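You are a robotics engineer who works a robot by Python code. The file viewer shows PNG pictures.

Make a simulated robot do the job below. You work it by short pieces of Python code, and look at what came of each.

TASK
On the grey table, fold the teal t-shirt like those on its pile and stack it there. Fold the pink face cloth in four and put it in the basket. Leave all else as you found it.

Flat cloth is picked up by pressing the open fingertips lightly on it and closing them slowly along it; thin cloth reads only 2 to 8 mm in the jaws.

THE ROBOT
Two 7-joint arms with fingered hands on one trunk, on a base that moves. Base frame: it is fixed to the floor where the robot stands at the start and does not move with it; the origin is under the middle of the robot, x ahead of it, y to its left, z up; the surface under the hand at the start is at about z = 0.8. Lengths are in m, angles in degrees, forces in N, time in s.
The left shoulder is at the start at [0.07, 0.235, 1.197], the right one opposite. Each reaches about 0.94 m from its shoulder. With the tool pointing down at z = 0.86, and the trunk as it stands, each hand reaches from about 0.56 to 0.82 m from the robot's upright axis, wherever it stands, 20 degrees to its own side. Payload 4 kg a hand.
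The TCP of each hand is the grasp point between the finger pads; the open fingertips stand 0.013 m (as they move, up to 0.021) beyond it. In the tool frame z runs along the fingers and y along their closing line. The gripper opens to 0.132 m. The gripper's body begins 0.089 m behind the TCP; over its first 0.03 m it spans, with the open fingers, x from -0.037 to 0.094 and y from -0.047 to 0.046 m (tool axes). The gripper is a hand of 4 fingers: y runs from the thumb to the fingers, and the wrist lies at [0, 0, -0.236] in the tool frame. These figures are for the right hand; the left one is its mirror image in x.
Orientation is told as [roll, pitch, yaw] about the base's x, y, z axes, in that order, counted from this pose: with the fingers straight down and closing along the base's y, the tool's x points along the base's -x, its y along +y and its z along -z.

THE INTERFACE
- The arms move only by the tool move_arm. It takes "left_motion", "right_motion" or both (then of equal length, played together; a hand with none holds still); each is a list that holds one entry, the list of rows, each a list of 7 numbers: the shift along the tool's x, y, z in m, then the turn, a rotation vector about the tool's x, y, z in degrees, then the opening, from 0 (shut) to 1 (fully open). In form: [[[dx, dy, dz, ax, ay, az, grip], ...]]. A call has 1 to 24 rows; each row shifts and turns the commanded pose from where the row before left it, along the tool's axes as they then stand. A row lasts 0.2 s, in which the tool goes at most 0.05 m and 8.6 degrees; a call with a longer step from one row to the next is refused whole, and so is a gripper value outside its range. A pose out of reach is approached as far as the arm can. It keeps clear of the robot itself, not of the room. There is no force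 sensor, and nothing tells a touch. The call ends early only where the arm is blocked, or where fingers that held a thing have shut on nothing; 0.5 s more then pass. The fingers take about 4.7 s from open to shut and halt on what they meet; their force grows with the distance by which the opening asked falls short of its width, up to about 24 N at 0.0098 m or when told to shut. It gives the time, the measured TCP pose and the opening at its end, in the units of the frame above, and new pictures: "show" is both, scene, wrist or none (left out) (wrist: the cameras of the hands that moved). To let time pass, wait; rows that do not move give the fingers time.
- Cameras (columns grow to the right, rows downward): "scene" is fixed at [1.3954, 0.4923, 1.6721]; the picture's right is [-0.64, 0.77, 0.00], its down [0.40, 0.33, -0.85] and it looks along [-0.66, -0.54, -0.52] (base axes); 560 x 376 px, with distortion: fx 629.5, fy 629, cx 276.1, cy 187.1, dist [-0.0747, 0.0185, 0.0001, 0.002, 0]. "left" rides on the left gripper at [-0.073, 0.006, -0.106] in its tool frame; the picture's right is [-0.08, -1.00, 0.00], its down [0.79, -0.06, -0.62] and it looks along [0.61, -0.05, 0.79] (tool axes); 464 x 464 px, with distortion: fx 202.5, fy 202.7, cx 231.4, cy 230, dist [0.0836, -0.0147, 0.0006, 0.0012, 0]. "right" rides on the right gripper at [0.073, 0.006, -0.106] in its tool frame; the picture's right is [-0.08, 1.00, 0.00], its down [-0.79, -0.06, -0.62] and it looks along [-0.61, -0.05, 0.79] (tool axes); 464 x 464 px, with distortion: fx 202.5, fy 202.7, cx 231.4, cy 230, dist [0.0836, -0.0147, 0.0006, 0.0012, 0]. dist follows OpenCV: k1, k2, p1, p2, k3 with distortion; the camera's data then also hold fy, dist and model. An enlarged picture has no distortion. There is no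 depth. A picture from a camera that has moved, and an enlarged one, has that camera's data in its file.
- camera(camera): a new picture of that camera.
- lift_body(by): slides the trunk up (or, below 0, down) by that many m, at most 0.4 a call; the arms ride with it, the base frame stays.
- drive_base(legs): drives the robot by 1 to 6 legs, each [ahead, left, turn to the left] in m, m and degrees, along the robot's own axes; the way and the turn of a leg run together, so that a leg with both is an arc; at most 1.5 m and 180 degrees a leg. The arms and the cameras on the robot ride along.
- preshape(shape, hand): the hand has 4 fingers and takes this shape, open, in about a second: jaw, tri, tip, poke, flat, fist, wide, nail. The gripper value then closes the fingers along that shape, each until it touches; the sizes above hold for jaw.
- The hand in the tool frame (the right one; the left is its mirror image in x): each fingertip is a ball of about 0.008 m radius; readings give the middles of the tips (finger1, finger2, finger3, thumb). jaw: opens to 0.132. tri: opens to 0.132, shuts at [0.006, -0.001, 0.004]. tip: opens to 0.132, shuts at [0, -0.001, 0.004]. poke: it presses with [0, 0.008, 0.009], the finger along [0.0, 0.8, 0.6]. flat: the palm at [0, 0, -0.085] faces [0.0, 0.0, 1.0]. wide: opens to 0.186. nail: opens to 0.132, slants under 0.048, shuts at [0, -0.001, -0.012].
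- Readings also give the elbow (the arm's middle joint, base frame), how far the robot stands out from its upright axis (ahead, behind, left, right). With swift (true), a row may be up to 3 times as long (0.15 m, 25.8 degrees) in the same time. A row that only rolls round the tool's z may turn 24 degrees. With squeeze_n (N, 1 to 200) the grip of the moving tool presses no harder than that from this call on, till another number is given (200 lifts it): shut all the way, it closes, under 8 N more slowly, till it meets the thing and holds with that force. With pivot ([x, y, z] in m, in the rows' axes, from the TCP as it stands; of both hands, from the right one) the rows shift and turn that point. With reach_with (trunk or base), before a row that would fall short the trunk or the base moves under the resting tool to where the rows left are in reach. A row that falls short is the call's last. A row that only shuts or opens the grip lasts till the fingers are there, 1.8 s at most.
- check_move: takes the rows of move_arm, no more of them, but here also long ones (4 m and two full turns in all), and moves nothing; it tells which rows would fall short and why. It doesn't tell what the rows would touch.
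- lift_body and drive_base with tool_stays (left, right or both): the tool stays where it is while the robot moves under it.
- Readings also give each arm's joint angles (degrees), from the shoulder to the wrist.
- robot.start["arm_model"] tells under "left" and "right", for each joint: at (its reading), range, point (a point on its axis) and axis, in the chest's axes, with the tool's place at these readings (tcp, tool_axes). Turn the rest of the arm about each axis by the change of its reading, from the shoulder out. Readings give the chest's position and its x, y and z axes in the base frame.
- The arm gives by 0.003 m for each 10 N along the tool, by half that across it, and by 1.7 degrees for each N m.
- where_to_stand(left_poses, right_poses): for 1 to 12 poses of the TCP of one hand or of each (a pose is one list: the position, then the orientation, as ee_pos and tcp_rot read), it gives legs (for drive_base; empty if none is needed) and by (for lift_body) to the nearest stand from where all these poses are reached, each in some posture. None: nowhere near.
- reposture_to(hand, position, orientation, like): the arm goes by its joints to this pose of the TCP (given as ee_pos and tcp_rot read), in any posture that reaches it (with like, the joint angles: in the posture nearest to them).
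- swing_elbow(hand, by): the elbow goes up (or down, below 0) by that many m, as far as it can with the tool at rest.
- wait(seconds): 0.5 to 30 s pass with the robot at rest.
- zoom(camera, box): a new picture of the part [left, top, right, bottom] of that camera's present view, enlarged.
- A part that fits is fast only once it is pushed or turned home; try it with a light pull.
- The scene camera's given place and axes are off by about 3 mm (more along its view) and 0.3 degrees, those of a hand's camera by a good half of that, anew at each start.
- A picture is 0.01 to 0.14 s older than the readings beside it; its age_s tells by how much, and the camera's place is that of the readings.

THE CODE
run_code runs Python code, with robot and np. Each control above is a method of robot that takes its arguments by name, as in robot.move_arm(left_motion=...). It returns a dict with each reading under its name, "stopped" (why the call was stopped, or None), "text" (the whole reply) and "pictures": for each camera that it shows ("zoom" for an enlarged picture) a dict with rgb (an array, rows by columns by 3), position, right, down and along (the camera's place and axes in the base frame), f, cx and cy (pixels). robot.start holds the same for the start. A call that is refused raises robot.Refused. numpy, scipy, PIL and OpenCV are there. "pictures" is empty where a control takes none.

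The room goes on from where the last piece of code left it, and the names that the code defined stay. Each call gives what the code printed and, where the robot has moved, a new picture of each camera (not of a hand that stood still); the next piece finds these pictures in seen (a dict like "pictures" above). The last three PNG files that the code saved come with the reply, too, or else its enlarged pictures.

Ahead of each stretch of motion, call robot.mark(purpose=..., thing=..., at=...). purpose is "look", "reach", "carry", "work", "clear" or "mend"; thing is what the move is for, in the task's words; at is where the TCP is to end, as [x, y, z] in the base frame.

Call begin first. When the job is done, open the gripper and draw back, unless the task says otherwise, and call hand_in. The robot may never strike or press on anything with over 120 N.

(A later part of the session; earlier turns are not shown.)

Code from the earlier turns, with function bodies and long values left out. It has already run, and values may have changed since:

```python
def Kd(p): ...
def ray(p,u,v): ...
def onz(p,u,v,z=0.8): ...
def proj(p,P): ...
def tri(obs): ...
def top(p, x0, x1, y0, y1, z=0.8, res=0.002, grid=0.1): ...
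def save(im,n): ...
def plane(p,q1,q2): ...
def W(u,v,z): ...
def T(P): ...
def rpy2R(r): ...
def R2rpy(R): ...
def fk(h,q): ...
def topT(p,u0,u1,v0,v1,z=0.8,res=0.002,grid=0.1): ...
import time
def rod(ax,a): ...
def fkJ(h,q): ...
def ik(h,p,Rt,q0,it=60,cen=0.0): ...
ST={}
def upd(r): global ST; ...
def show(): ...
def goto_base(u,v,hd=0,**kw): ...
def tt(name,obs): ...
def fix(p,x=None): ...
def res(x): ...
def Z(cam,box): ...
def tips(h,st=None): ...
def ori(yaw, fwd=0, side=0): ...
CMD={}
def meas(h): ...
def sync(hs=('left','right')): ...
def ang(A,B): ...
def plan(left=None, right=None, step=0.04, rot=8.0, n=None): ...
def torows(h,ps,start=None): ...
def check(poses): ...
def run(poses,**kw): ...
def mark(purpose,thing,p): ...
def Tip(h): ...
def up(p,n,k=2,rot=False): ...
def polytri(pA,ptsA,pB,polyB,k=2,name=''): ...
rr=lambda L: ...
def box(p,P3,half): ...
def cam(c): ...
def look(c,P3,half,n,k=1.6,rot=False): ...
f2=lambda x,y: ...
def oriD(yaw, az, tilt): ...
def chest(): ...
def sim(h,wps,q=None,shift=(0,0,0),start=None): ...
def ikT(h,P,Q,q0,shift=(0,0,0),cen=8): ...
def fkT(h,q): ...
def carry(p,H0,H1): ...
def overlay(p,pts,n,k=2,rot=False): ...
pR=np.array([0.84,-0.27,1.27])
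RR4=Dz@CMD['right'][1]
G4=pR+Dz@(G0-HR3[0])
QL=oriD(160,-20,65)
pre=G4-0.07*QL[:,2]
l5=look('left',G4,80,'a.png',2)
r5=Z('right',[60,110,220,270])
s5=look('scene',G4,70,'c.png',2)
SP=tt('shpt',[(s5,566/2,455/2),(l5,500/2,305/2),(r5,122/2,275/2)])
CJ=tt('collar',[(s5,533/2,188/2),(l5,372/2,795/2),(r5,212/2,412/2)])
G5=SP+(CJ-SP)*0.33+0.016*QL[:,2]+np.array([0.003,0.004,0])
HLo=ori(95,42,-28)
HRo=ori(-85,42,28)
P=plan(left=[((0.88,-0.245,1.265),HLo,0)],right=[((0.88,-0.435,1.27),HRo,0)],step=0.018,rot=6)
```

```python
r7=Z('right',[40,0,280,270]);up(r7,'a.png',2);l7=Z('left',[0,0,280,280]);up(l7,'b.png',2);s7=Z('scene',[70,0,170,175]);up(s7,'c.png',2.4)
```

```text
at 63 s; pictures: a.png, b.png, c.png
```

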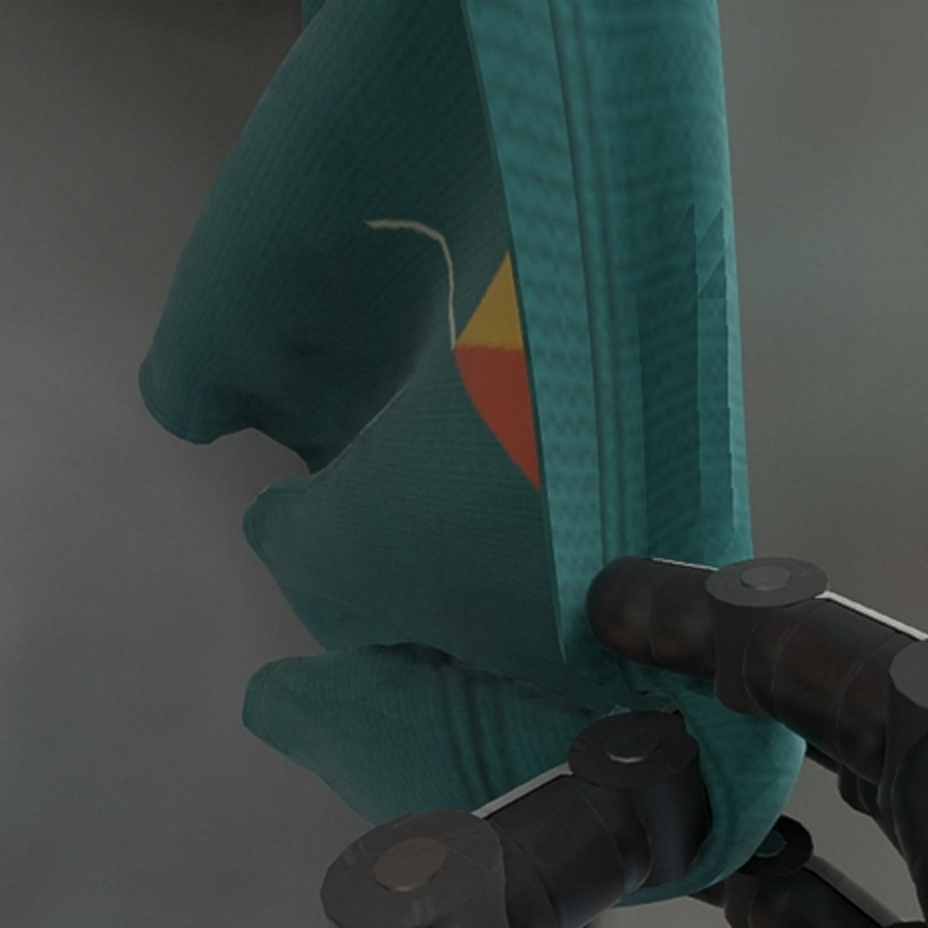

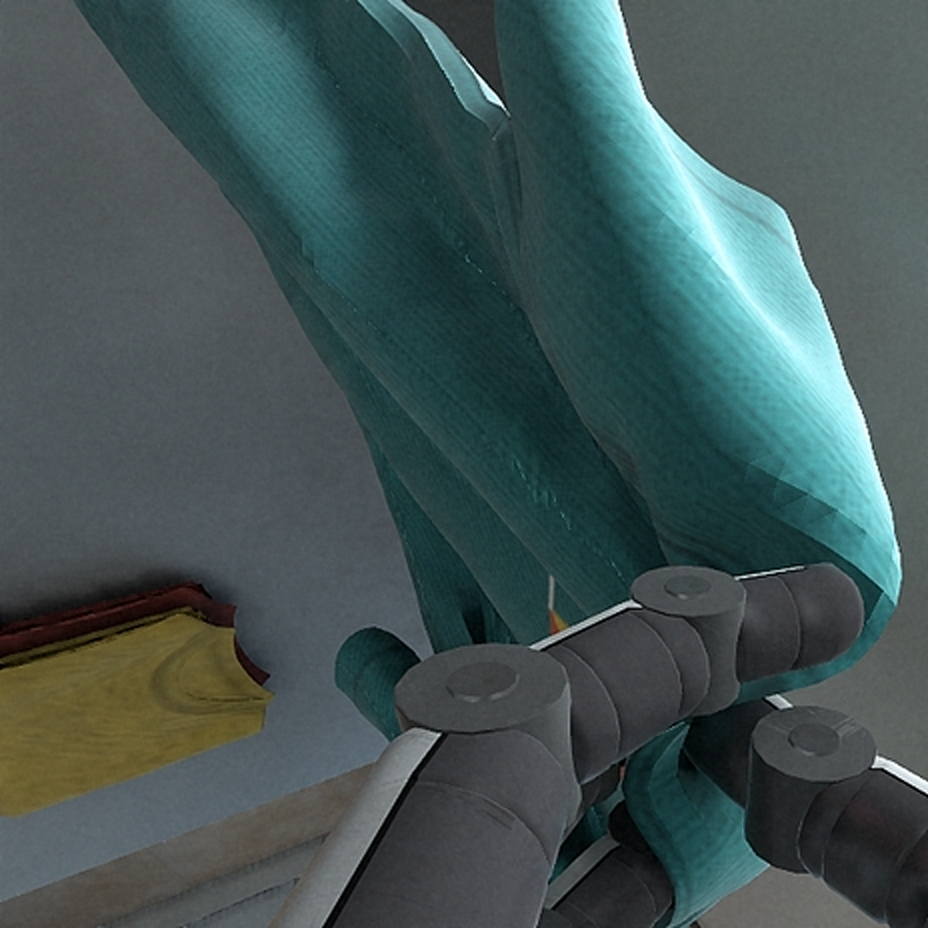

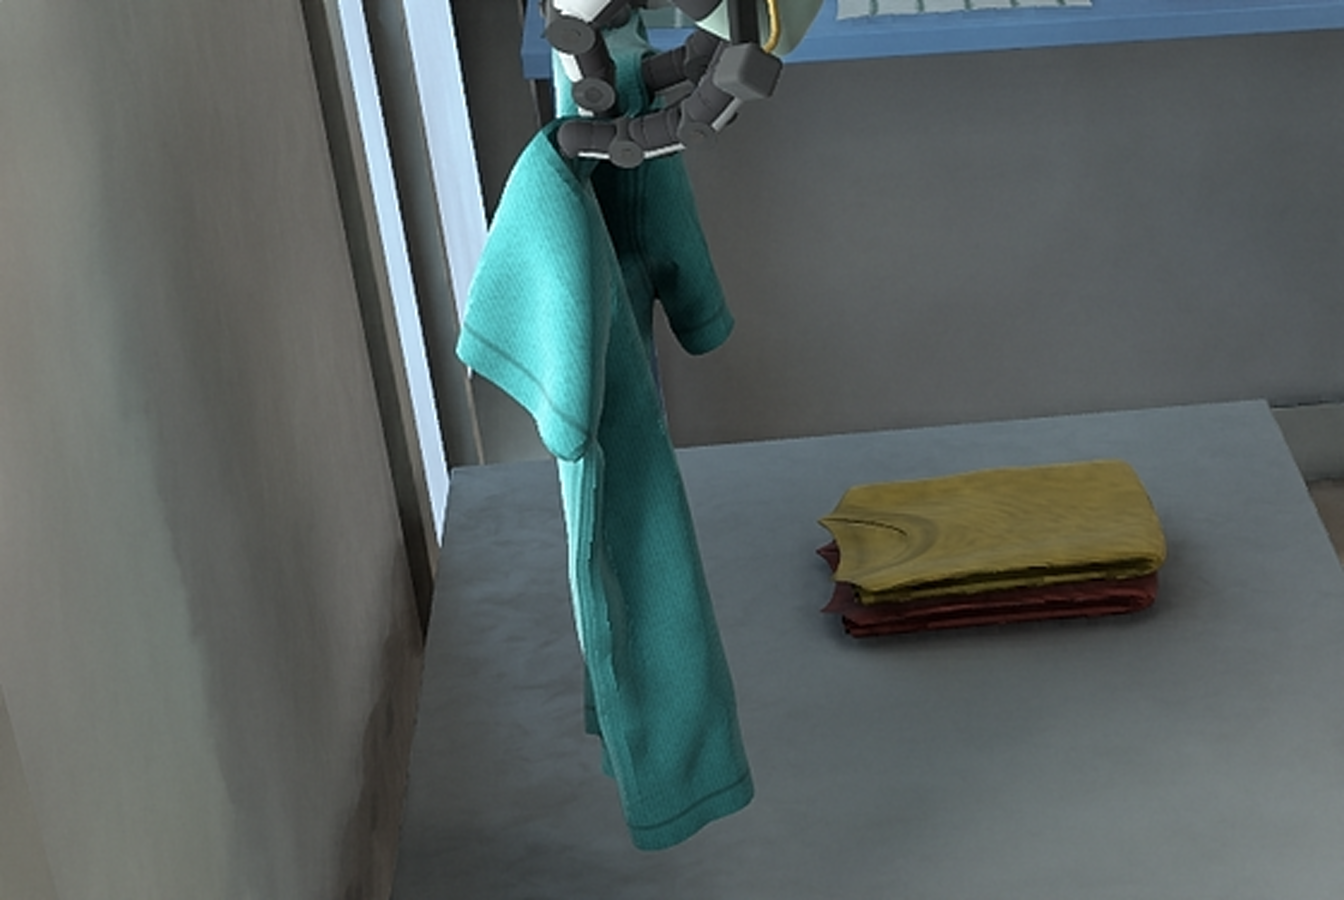

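```python
tt('hemfold',[(s7,752/2.4,795/2.4),(r7,140/2,385/2)])
tt('rsleeve',[(s7,733/2.4,330/2.4),(r7,243/2,710/2)])
vL,vR=-0.25,-0.43
def both(u,z,f,yl=95,yr=-62,s=18): return ((u,vL,z-0.003),ori(yl,f,-s),0),((u,vR,z),ori(yr,f,s),0)
wp=[both(0.965,1.27,52),both(0.95,1.225,52),both(0.86,1.14,48),both(0.56,0.87,42),both(0.52,0.84,42)]
P=plan(left=[w[0] for w in wp],right=[w[1] for w in wp],step=0.035,rot=6);check(P)
```

```text
hemfold [ 0.8507 -0.2841  0.8957] [0.0007, 0.0007]
rsleeve [ 0.8321 -0.4285  1.099 ] [0.0001, 0.0001]
26 rows: every row is in reach
left fingertips at the last pose, as now bent (base frame): [[0.274, -0.501, 0.836], [0.247, -0.516, 0.82], [0.243, -0.536, 0.841], [0.252, -0.515, 0.834]]
right fingertips at the last pose, as now bent (base frame): [[0.142, -0.636, 0.832], [0.161, -0.663, 0.843], [0.13, -0.68, 0.836], [0.145, -0.659, 0.843]]
at 63 s; pictures: scene
```

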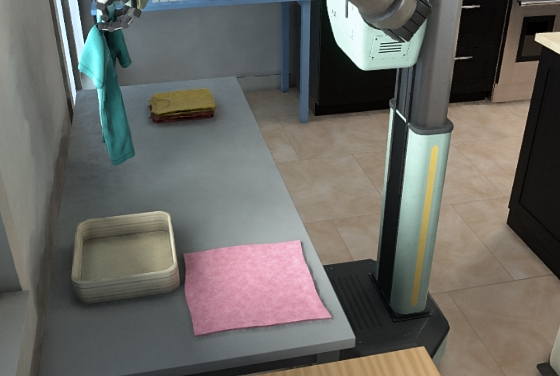

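```python
wp=[both(0.965,1.25,52,yr=-58),both(0.965,1.205,52,yr=-58),both(0.92,1.165,50,yr=-58),both(0.77,1.04,46,yr=-58)]
P=plan(left=[w[0] for w in wp],right=[w[1] for w in wp],step=[0.018,0.022,0.03,0.03],rot=6)
mark('work','teal t-shirt',(0.77,-0.25,1.04))
run(P);show()
s8=look('scene',(0.83,-0.34,0.92),100,'c.png',2)
```

```text
off left [-0.001  -0.0027  0.0014] 0.5
left T [ 0.769  -0.2527  1.0384] rpyT [-45.5  16.   88. ] w 0.0 q [113.7, 21.9, -124.4, 116.7, -43.7, -36.8, 2.2]
right T [ 0.7695 -0.4315  1.0403] rpyT [ 46.7 -10.4 -62.5] w 0.0 q [103.5, 50.4, -113.8, 122.0, -39.9, -35.0, 116.1]
base T [ 0.156 -0.277  0.   ] -0.5 chest [-0.0478, -0.3165, 1.2975] t 67.4
at 68 s; pictures: scene, right, left, c.png
```

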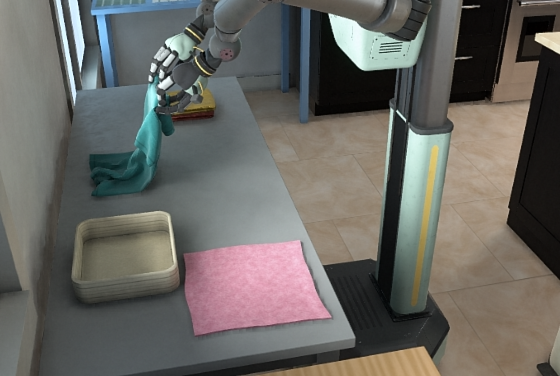

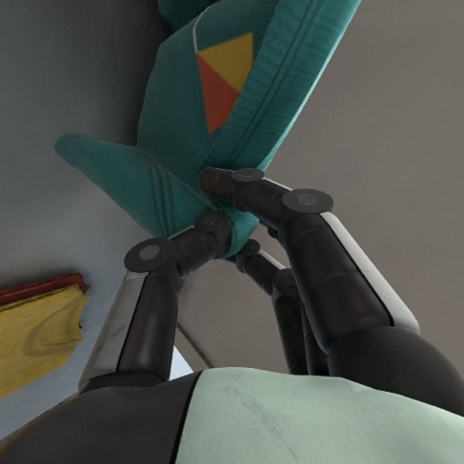

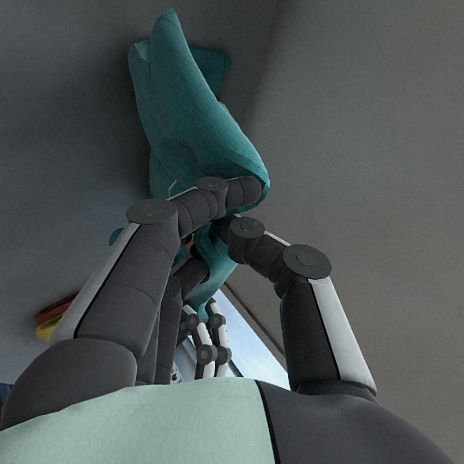

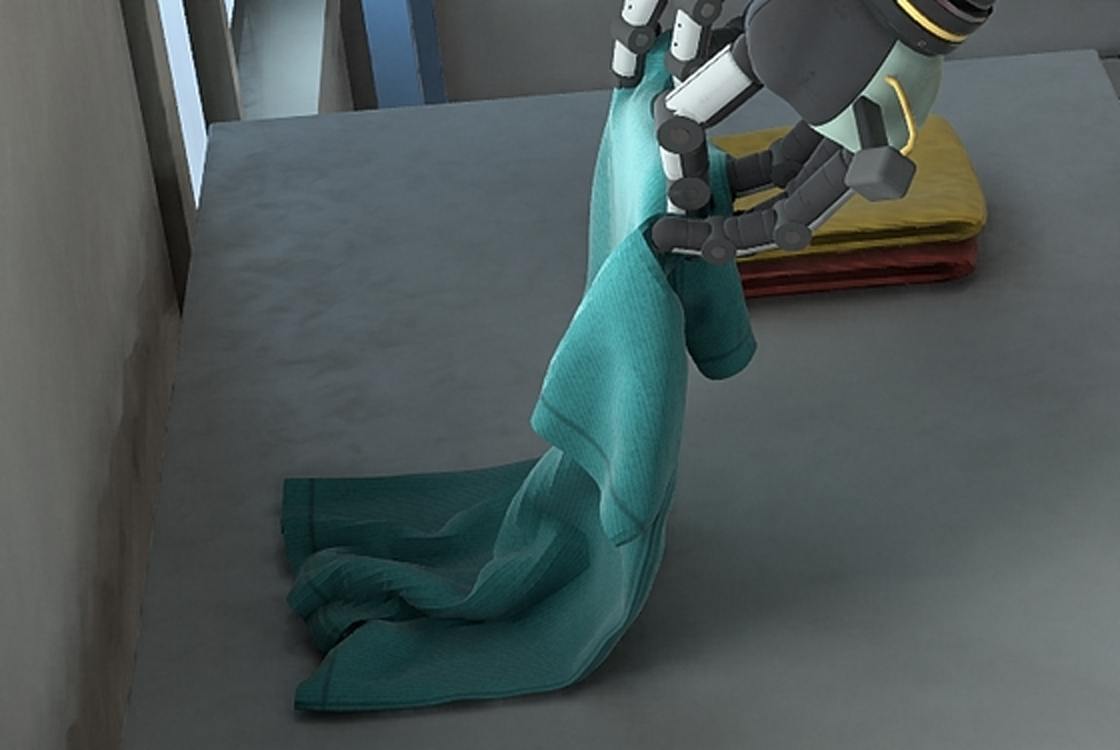

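```python
tt('rsleeve',[(s8,757/2,348/2),(seen['right'],55,143)])
tt('lsleeve',[(s8,622/2,547/2),(seen['left'],170,9)])
for q in [(284,480),(295,708),(575,685)]: print(T(onz(s8,q[0]/2,q[1]/2,0.805)).round(3))
```

```text
rsleeve [ 0.7324 -0.4491  0.8759] [0.0004, 0.0004]
lsleeve [ 0.8127 -0.1911  0.9035] [0.0002, 0.0002]
[ 0.99  -0.492  0.805]
[ 0.976 -0.247  0.805]
[ 0.843 -0.239  0.805]
at 68 s; pictures: none, as the robot has not moved
```

```python
def both2(u,z,f,dv,yl=95,yr=-58,s=18): return ((u,vL+dv,z-0.003),ori(yl,f,-s),0),((u,vR+dv,z),ori(yr,f,s),0)
wp=[both2(0.70,0.98,44,-0.05),both2(0.675,0.94,42,-0.005),both2(0.635,0.90,38,0.025),both2(0.575,0.862,34,0.01,yr=-70),both2(0.535,0.847,30,-0.005,yr=-80)]
P=plan(left=[w[0] for w in wp],right=[w[1] for w in wp],step=0.025,rot=6);check(P)
mark('work','teal t-shirt',(0.535,-0.255,0.844))
run(P);show()
s9=look('scene',(0.73,-0.34,0.82),100,'c.png',2)
```

```text
16 rows: every row is in reach
left fingertips at the last pose, as now bent (base frame): [[0.283, -0.515, 0.841], [0.252, -0.527, 0.828], [0.252, -0.549, 0.848], [0.261, -0.528, 0.842]]
right fingertips at the last pose, as now bent (base frame): [[0.155, -0.648, 0.847], [0.169, -0.681, 0.848], [0.133, -0.688, 0.839], [0.153, -0.674, 0.85]]
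 off right [-0.0011 -0.0015  0.0019] 0.4
left T [ 0.5347 -0.2566  0.8441] rpyT [-29.1  17.8  90.3] w 0.0 q [81.2, 21.4, -124.8, 129.3, -46.8, -61.7, 6.3]
right T [ 0.5339 -0.4365  0.8489] rpyT [ 32.   10.9 -76.8] w 0.0 q [73.1, 62.0, -124.8, 136.6, -10.1, -50.8, 109.8]
base T [ 0.156 -0.277  0.   ] -0.5 chest [-0.0493, -0.3162, 1.2976] t 72.9
at 73 s; pictures: scene, right, left, c.png
```

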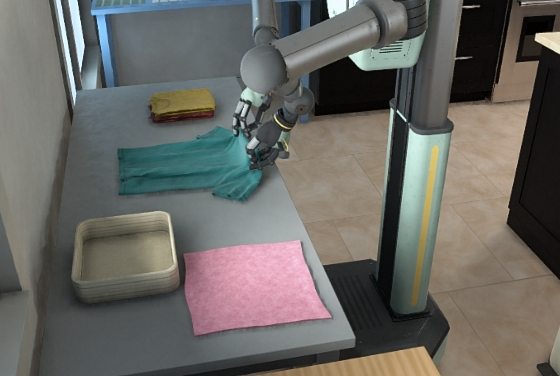

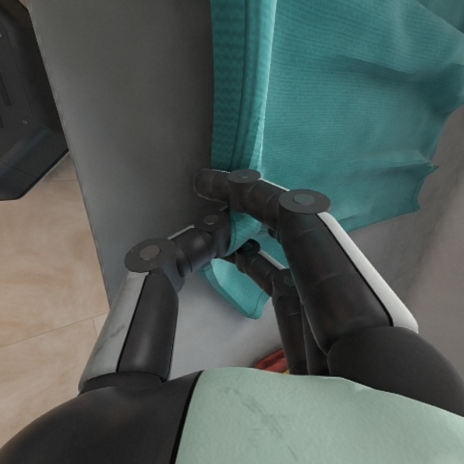

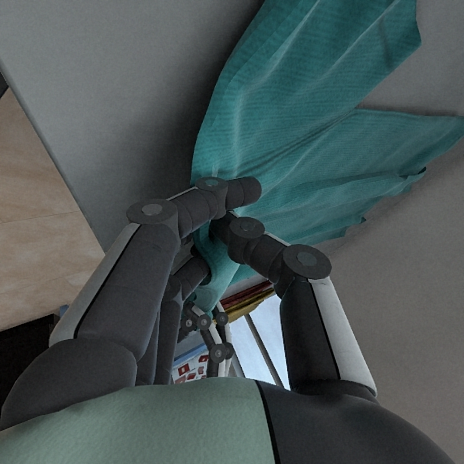

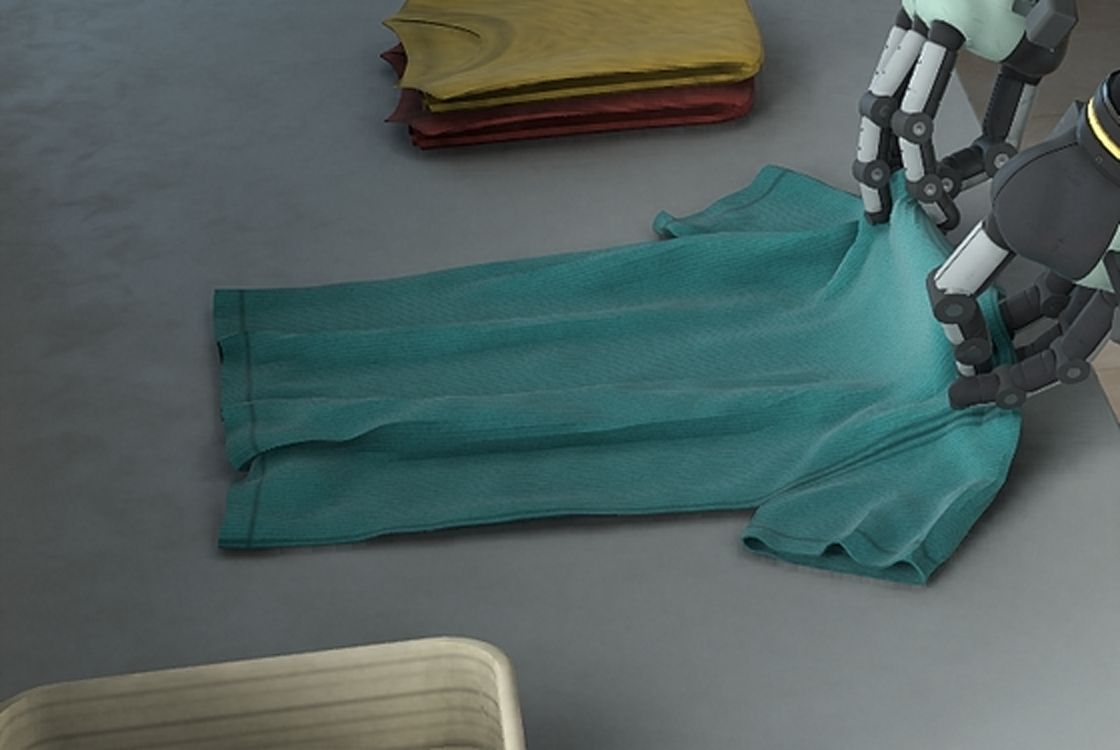

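```python
save(topT(s9,0.42,1.02,-0.7,0.0,z=0.808,res=0.0008,grid=0.05),'a.png')
save(topT(seen['right'],0.42,1.02,-0.7,0.0,z=0.808,res=0.0008,grid=0.05),'b.png')
print(Tip('left').round(3),Tip('right').round(3))
```

```text
[[ 0.54  -0.232  0.841]
 [ 0.524 -0.262  0.829]
 [ 0.538 -0.279  0.85 ]
 [ 0.531 -0.258  0.843]] [[ 0.519 -0.416  0.849]
 [ 0.551 -0.432  0.849]
 [ 0.529 -0.46   0.839]
 [ 0.536 -0.437  0.851]]
at 73 s; pictures: a.png, b.png
```

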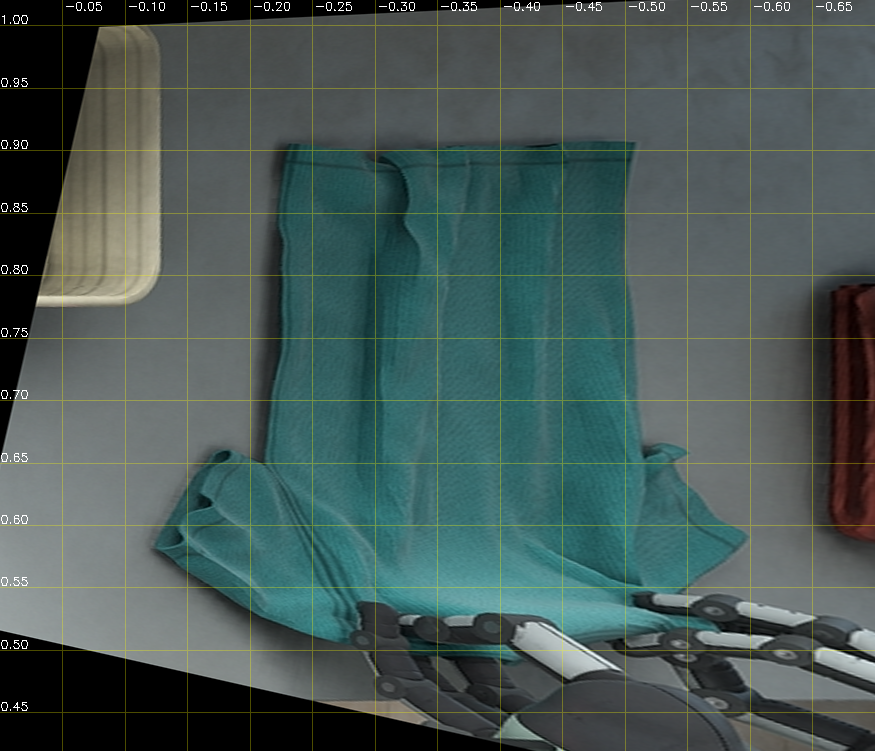

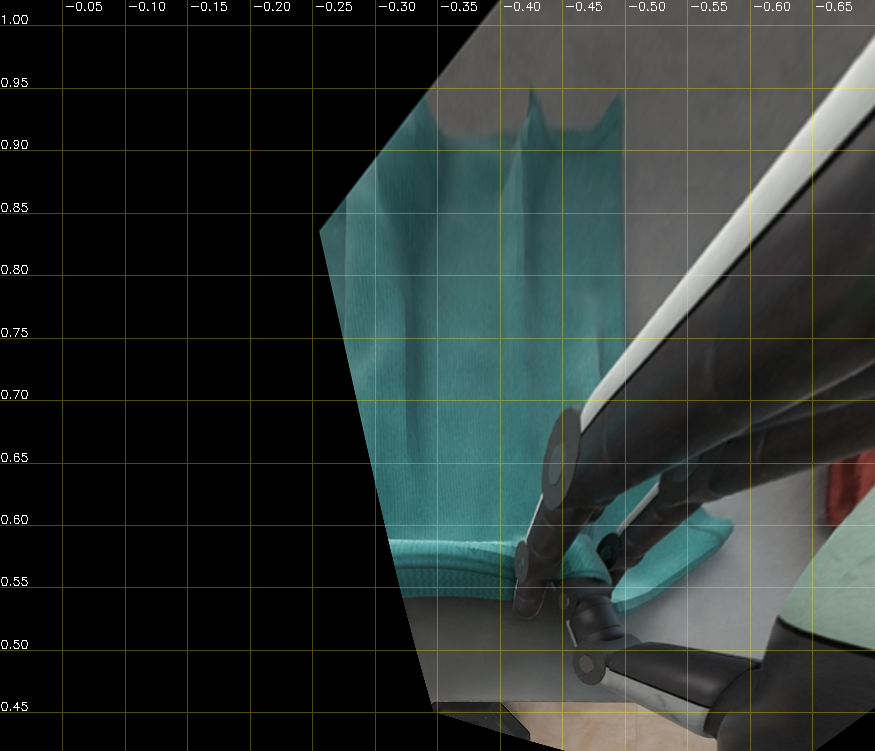

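```python
mark('clear','teal t-shirt',(0.53,-0.22,0.97))
pl,pr=CMD['left'][0].copy(),CMD['right'][0].copy()
run(plan(left=[(pl+[-0.008,0,-0.002],None,0.3)],right=[(pr+[-0.008,0,-0.004],None,0.3)]))
run(plan(left=[(None,None,0.32)],right=[(None,None,0.32)]))
print(ST['left_gripper_width'],ST['right_gripper_width'])
P=plan(left=[(pl+[-0.035,0.003,0.03],ori(95,22,-14),0.36),((0.52,-0.22,0.97),ori(115,5,-10),0.36)],right=[(pr+[-0.035,-0.003,0.03],ori(-80,22,14),0.36),((0.52,-0.48,0.97),ori(-55,5,10),0.36)],step=[0.015,0.03])
check(P);run(P);show()
s10=look('scene',(0.70,-0.36,0.81),90,'c.png',2)
save(topT(s10,0.42,1.02,-0.7,0.0,z=0.808,res=0.0008,grid=0.05),'a.png')
```

```text
0.043 0.0423
7 rows: every row is in reach
left fingertips at the last pose, as now bent (base frame): [[0.249, -0.465, 0.96], [0.245, -0.487, 0.965], [0.24, -0.509, 0.969], [0.302, -0.5, 0.967]]
right fingertips at the last pose, as now bent (base frame): [[0.143, -0.677, 0.973], [0.142, -0.7, 0.971], [0.141, -0.723, 0.969], [0.083, -0.697, 0.963]]
 off left [-0.0018  0.0015 -0.0012] 0.4
left T [ 0.5182 -0.2185  0.9688] rpyT [ -0.5  11.4 115.1] w 0.048 q [96.9, 31.5, -101.9, 136.1, -71.5, -9.6, 38.8]
right T [ 0.5195 -0.4807  0.9711] rpyT [  9.6   5.4 -54.9] w 0.0475 q [104.0, 59.5, -110.7, 140.8, -68.4, -5.1, 133.8]
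base T [ 0.155 -0.277  0.   ] -0.5 chest [-0.048, -0.3155, 1.2973] t 78.3
at 78 s; pictures: scene, right, left, c.png, a.png
```

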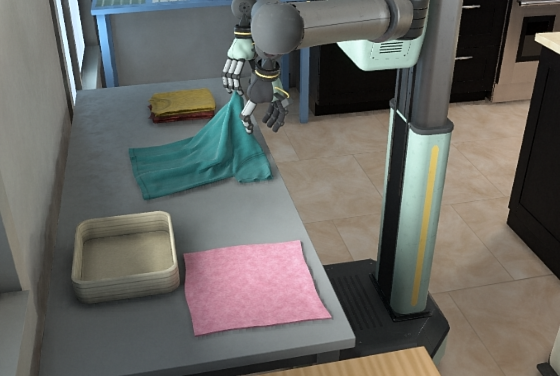

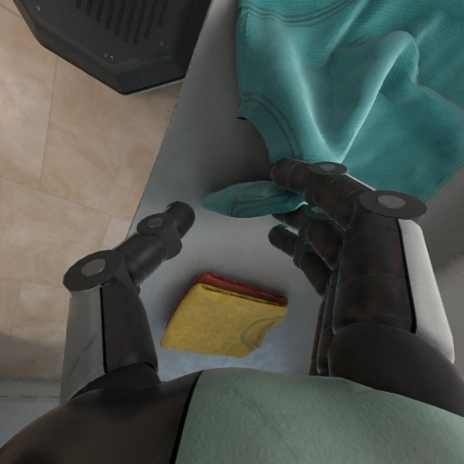

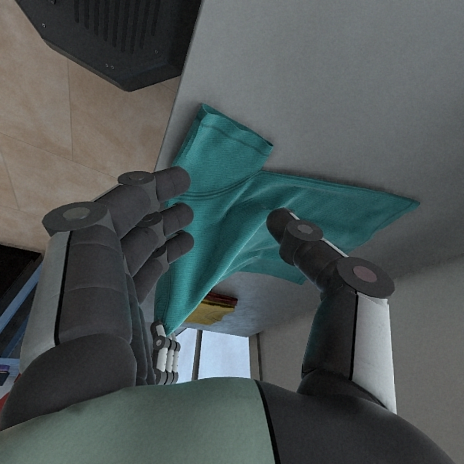

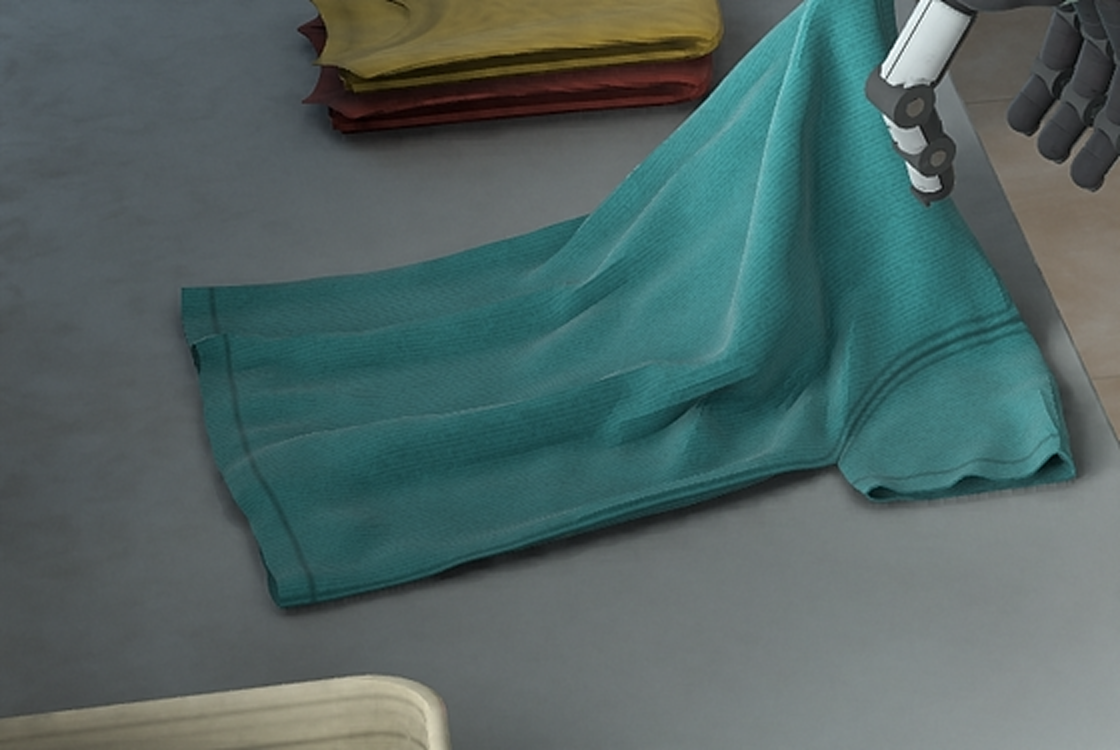

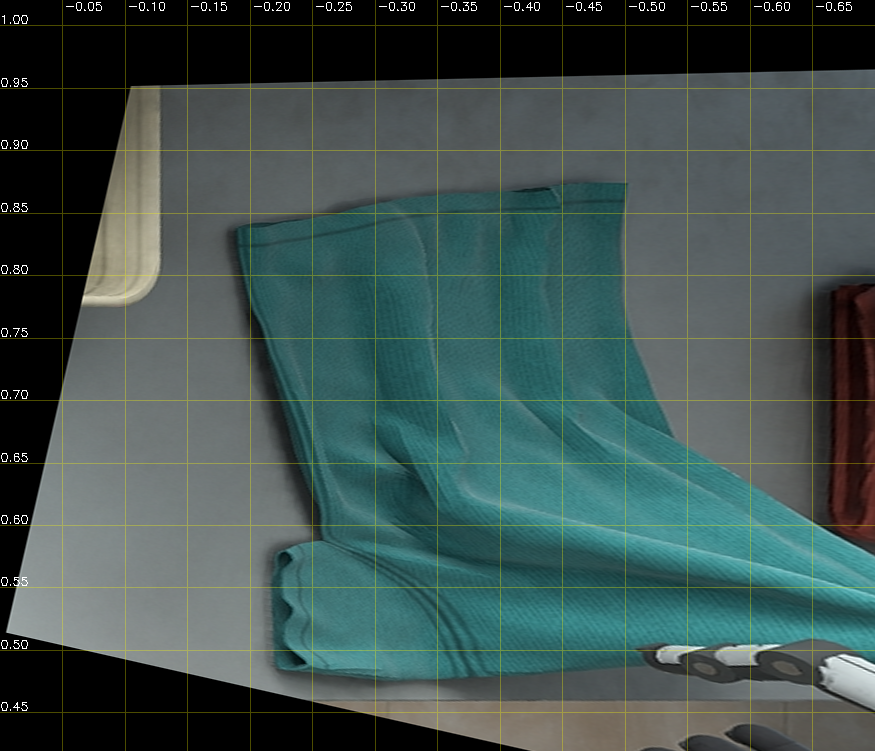

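```python
ra=Z('right',[230,130,370,270]);up(ra,'a.png',2)
sa2=Z('scene',[205,60,275,125]);up(sa2,'b.png',2)
la2=Z('left',[130,290,210,370]);up(la2,'c.png',2,rot=True)
print(ST['right_fingertips'],Tip('right').round(3))
```

```text
[[0.0229, 0.0314, 0.0051], [0.0002, 0.0321, 0.0048], [-0.0225, 0.0316, 0.0052], [0.0, -0.0328, 0.0025]] [[ 0.532 -0.444  0.973]
 [ 0.546 -0.462  0.972]
 [ 0.559 -0.481  0.969]
 [ 0.493 -0.498  0.963]]
at 78 s; pictures: a.png, b.png, c.png
```

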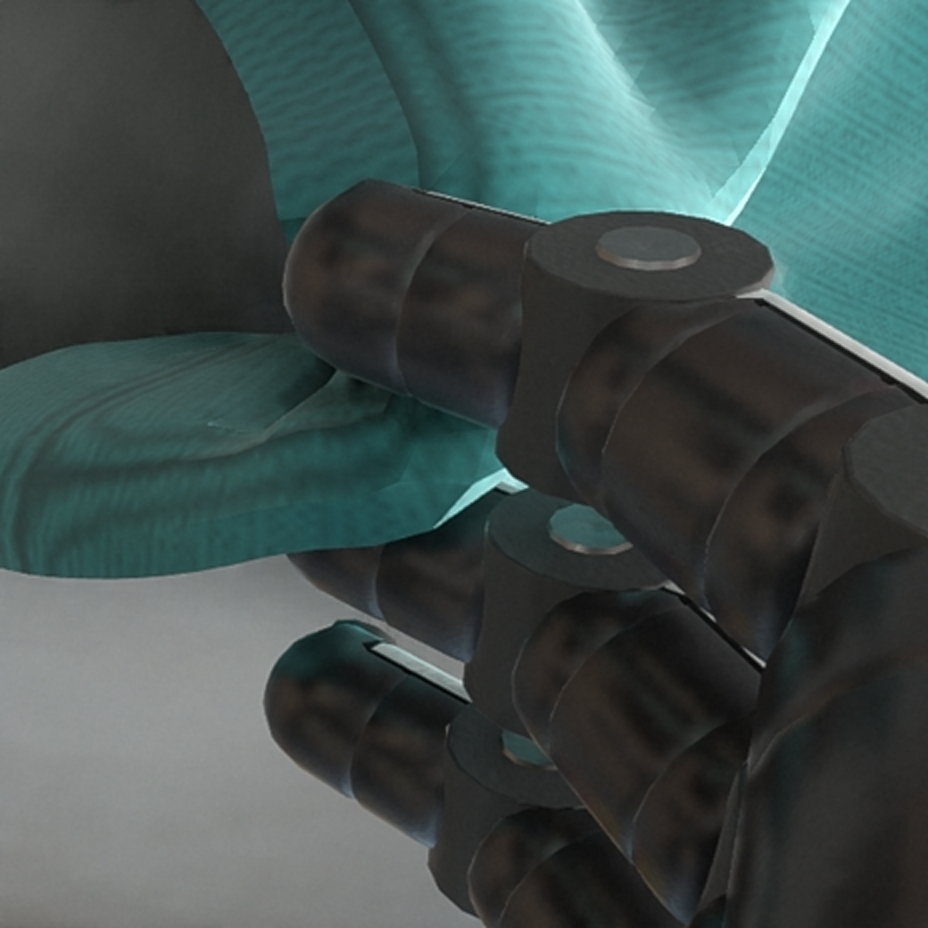

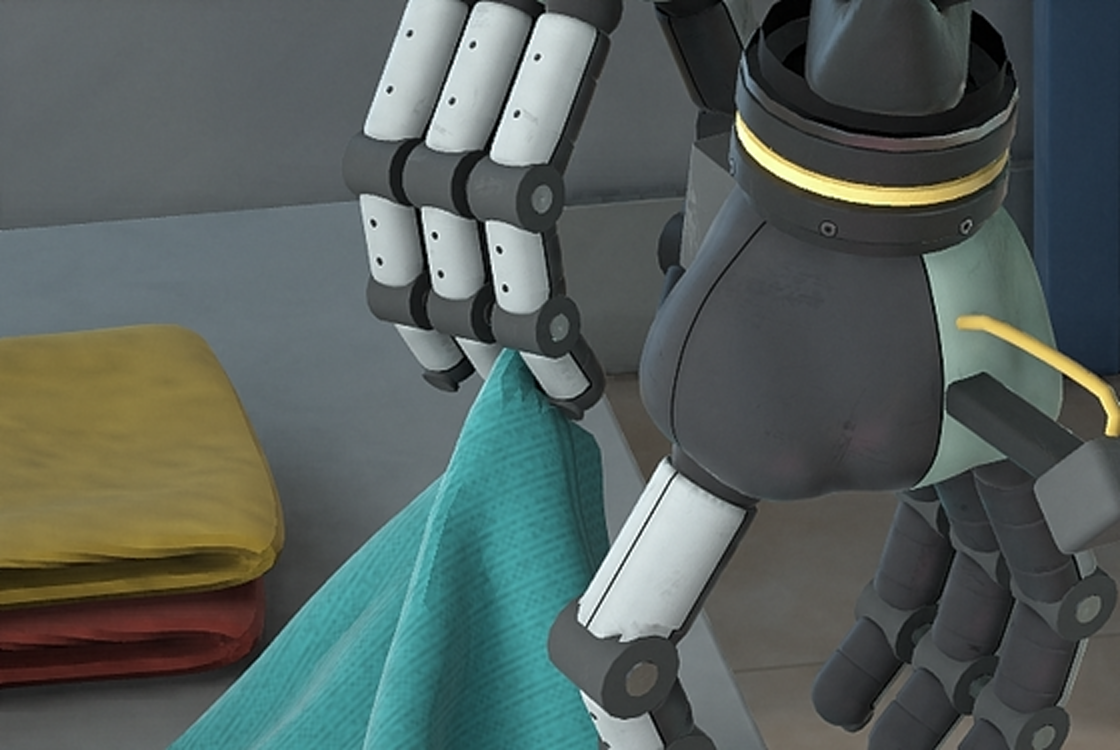

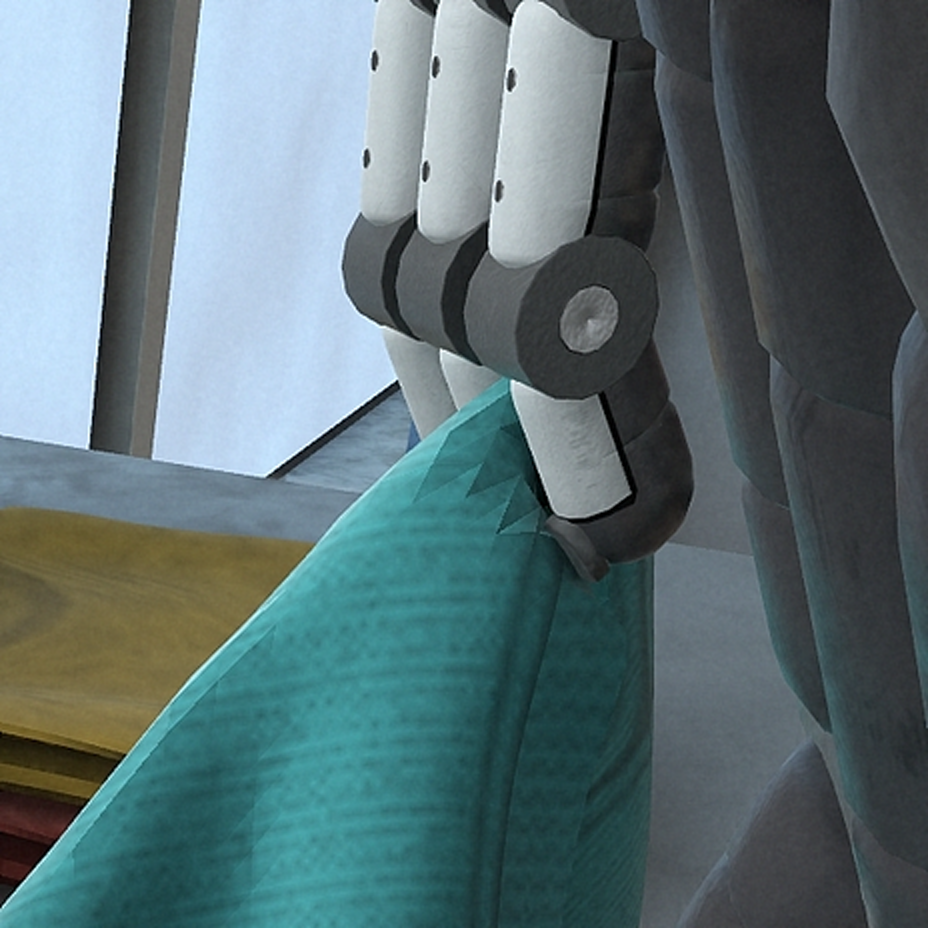

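```python
lz=Z('left',[150,80,300,230])
save(np.hstack([topT(lz,0.44,0.66,-0.40,-0.15,z=0.808,res=0.0004,grid=0.02),topT(s10,0.44,0.66,-0.40,-0.15,z=0.808,res=0.0004,grid=0.02)]),'a.png')
mark('mend','teal t-shirt',(0.50,-0.245,0.815))
upd(robot.preshape(shape='tip',hand='left'));CMD['left'][2]=1.0
print(ST['left_fingertips'],ST['left_gripper_width'],ST['clock'])
```

```text
[[-0.0231, 0.0967, -0.0077], [0.0003, 0.073, 0.0057], [0.0224, 0.0959, -0.0069], [-0.0008, -0.0717, 0.0056]] 0.1315 79.2
at 79 s; pictures: scene, left, a.png
```

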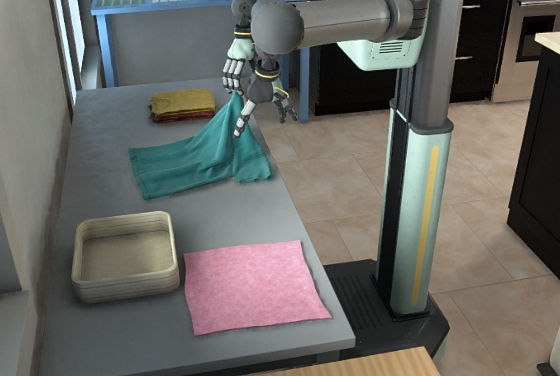

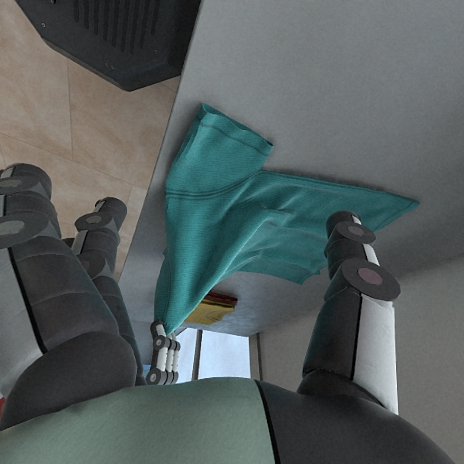

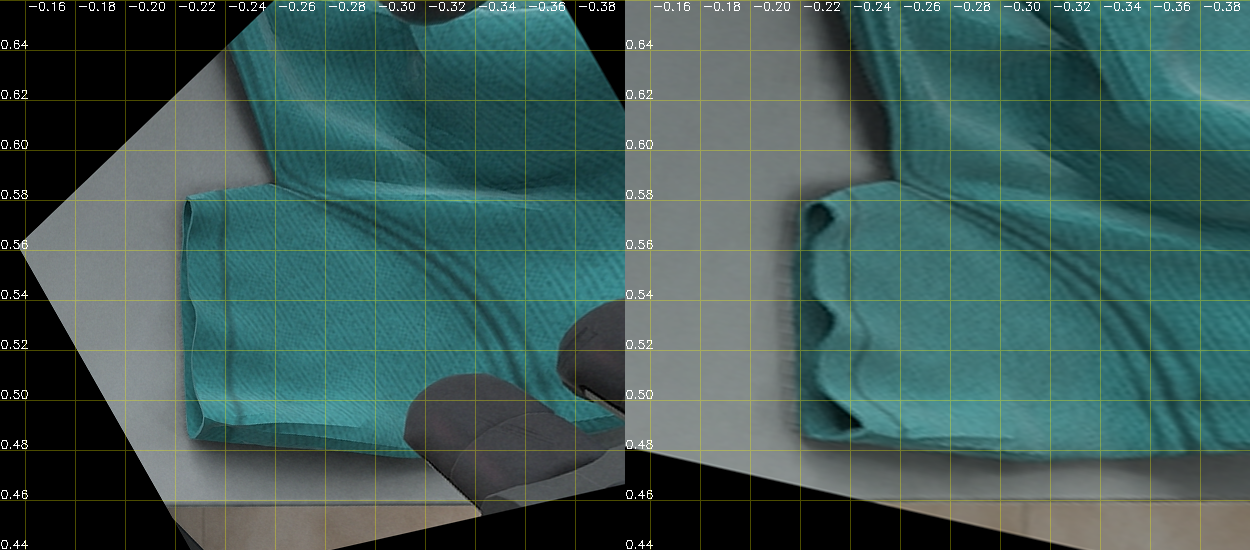

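```python
P=plan(left=[((0.499,-0.247,0.86),ori(90),0.33),((0.499,-0.247,0.822),ori(90),0.33)],step=[0.011,0.012]);check(P);run(P)
def rep(h):
    p,R=meas(h);print(h,'cmd',CMD[h][0].round(4),'meas',p.round(4),'w',ST[h+'_gripper_width'],ST[h+'_fingertips'],ST['clock'])
rep('left')
for z in (0.817,0.813):
    run(plan(left=[((0.499,-0.247,z),None,None)]));rep('left')
look('scene',(0.5,-0.247,0.82),35,'a.png',2);look('left',(0.5,-0.247,0.81),90,'b.png',1.6)
```

```text
15 rows: every row is in reach
left fingertips at the last pose, as now bent (base frame): [[0.177, -0.422, 0.83], [0.183, -0.456, 0.816], [0.148, -0.458, 0.83], [0.299, -0.547, 0.818]]
left cmd [ 0.499 -0.247  0.822] meas [ 0.4985 -0.2463  0.8219] w 0.043 [[-0.0229, 0.1032, -0.0132], [0.0002, 0.0303, 0.0048], [0.0234, 0.1021, -0.0112], [-0.0002, -0.0324, 0.0041]] 83.6
left cmd [ 0.499 -0.247  0.817] meas [ 0.4987 -0.2457  0.817 ] w 0.043 [[-0.0229, 0.1032, -0.0132], [0.0002, 0.0303, 0.0048], [0.0234, 0.1021, -0.0112], [-0.0002, -0.0324, 0.0041]] 84.0
left cmd [ 0.499 -0.247  0.813] meas [ 0.4993 -0.2462  0.8146] w 0.043 [[-0.0229, 0.1032, -0.0132], [0.0002, 0.0303, 0.0048], [0.0234, 0.1021, -0.0112], [0.0, -0.0304, 0.0028]] 84.6
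at 85 s; pictures: scene, left, a.png, b.png
```

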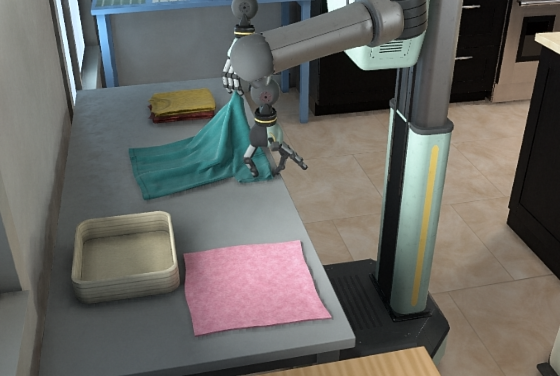

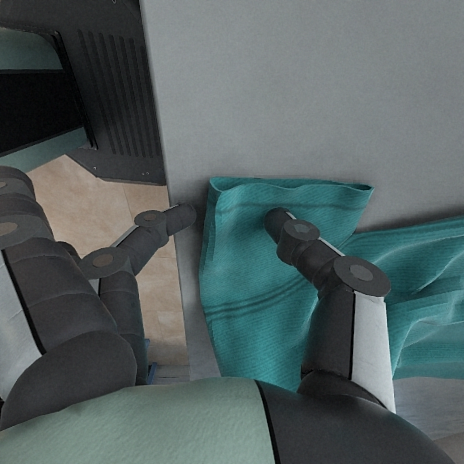

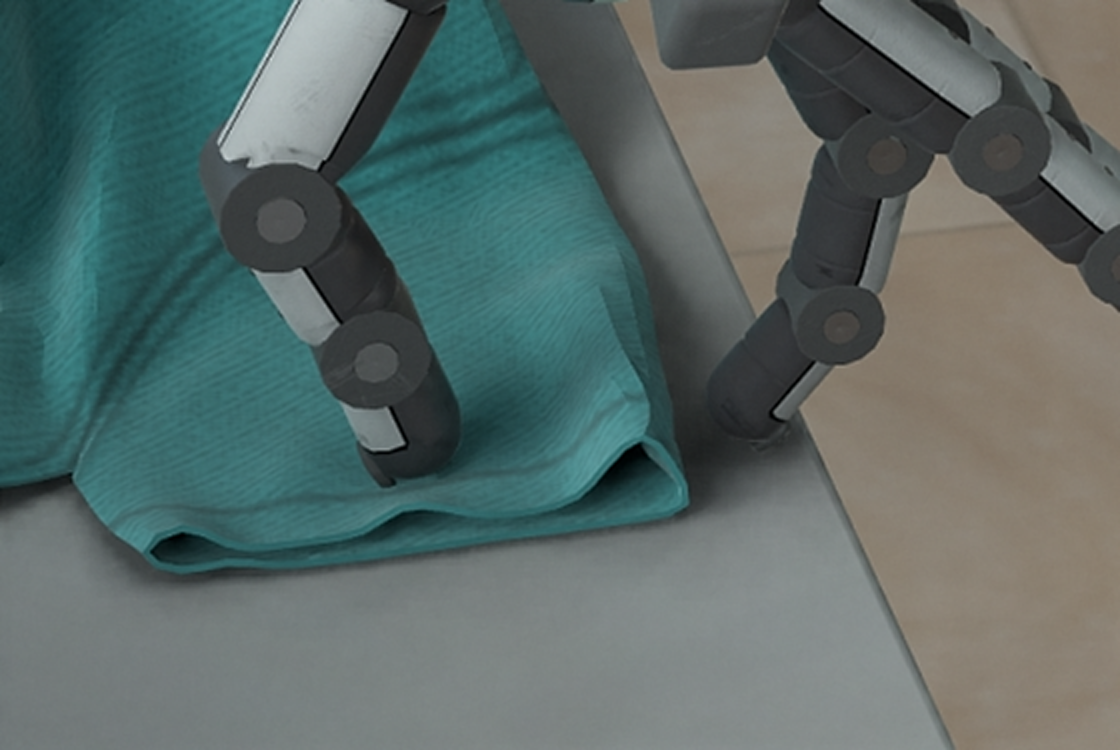

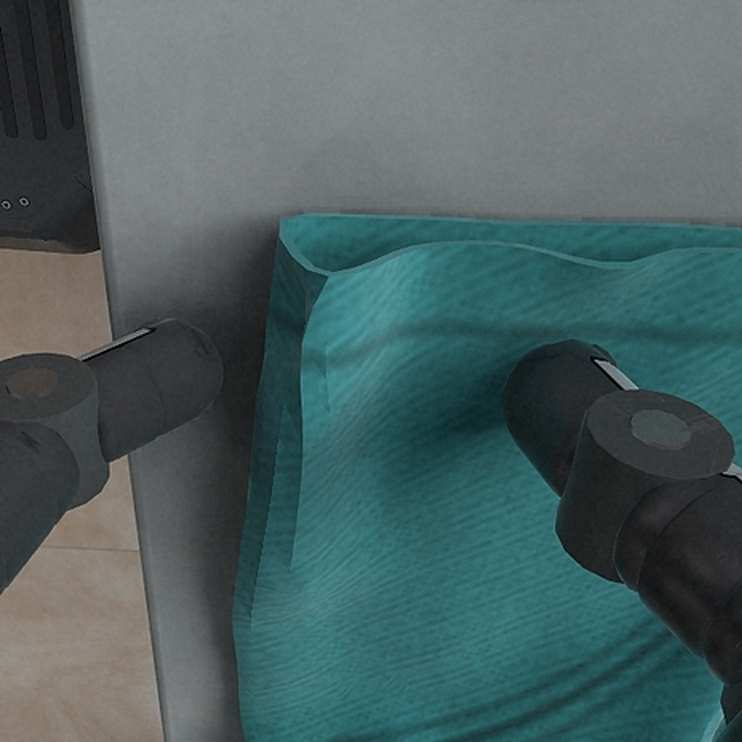

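```python
run(plan(left=[((0.499,-0.247,0.8145),None,0.0)],n=7),squeeze_n=14);rep('left')
run(plan(left=[(None,None,0.0)]));rep('left')
run(plan(left=[((0.503,-0.24,0.84),None,0.0)],step=0.01));rep('left')
look('scene',(0.5,-0.247,0.83),45,'a.png',2);look('left',(0.5,-0.24,0.835),90,'b.png',1.6)
```

```text
left cmd [ 0.499  -0.247   0.8145] meas [ 0.4986 -0.2463  0.8146] w 0.0097 [[-0.0226, 0.0856, -0.0002], [0.0002, 0.0065, 0.0021], [0.0232, 0.0846, 0.0028], [-0.0003, -0.0118, 0.0019]] 86.8
left cmd [ 0.499  -0.247   0.8145] meas [ 0.4986 -0.2463  0.8146] w 0.0095 [[-0.0226, 0.0856, -0.0002], [0.0002, 0.0065, 0.0021], [0.0232, 0.0846, 0.0028], [-0.0003, -0.0118, 0.0019]] 87.1
left cmd [ 0.503 -0.24   0.84 ] meas [ 0.5022 -0.2394  0.8392] w 0.0088 [[-0.0226, 0.0856, -0.0002], [0.0002, 0.0065, 0.0021], [0.0232, 0.0846, 0.0028], [-0.0003, -0.0118, 0.0019]] 88.2
at 88 s; pictures: scene, left, a.png, b.png
```

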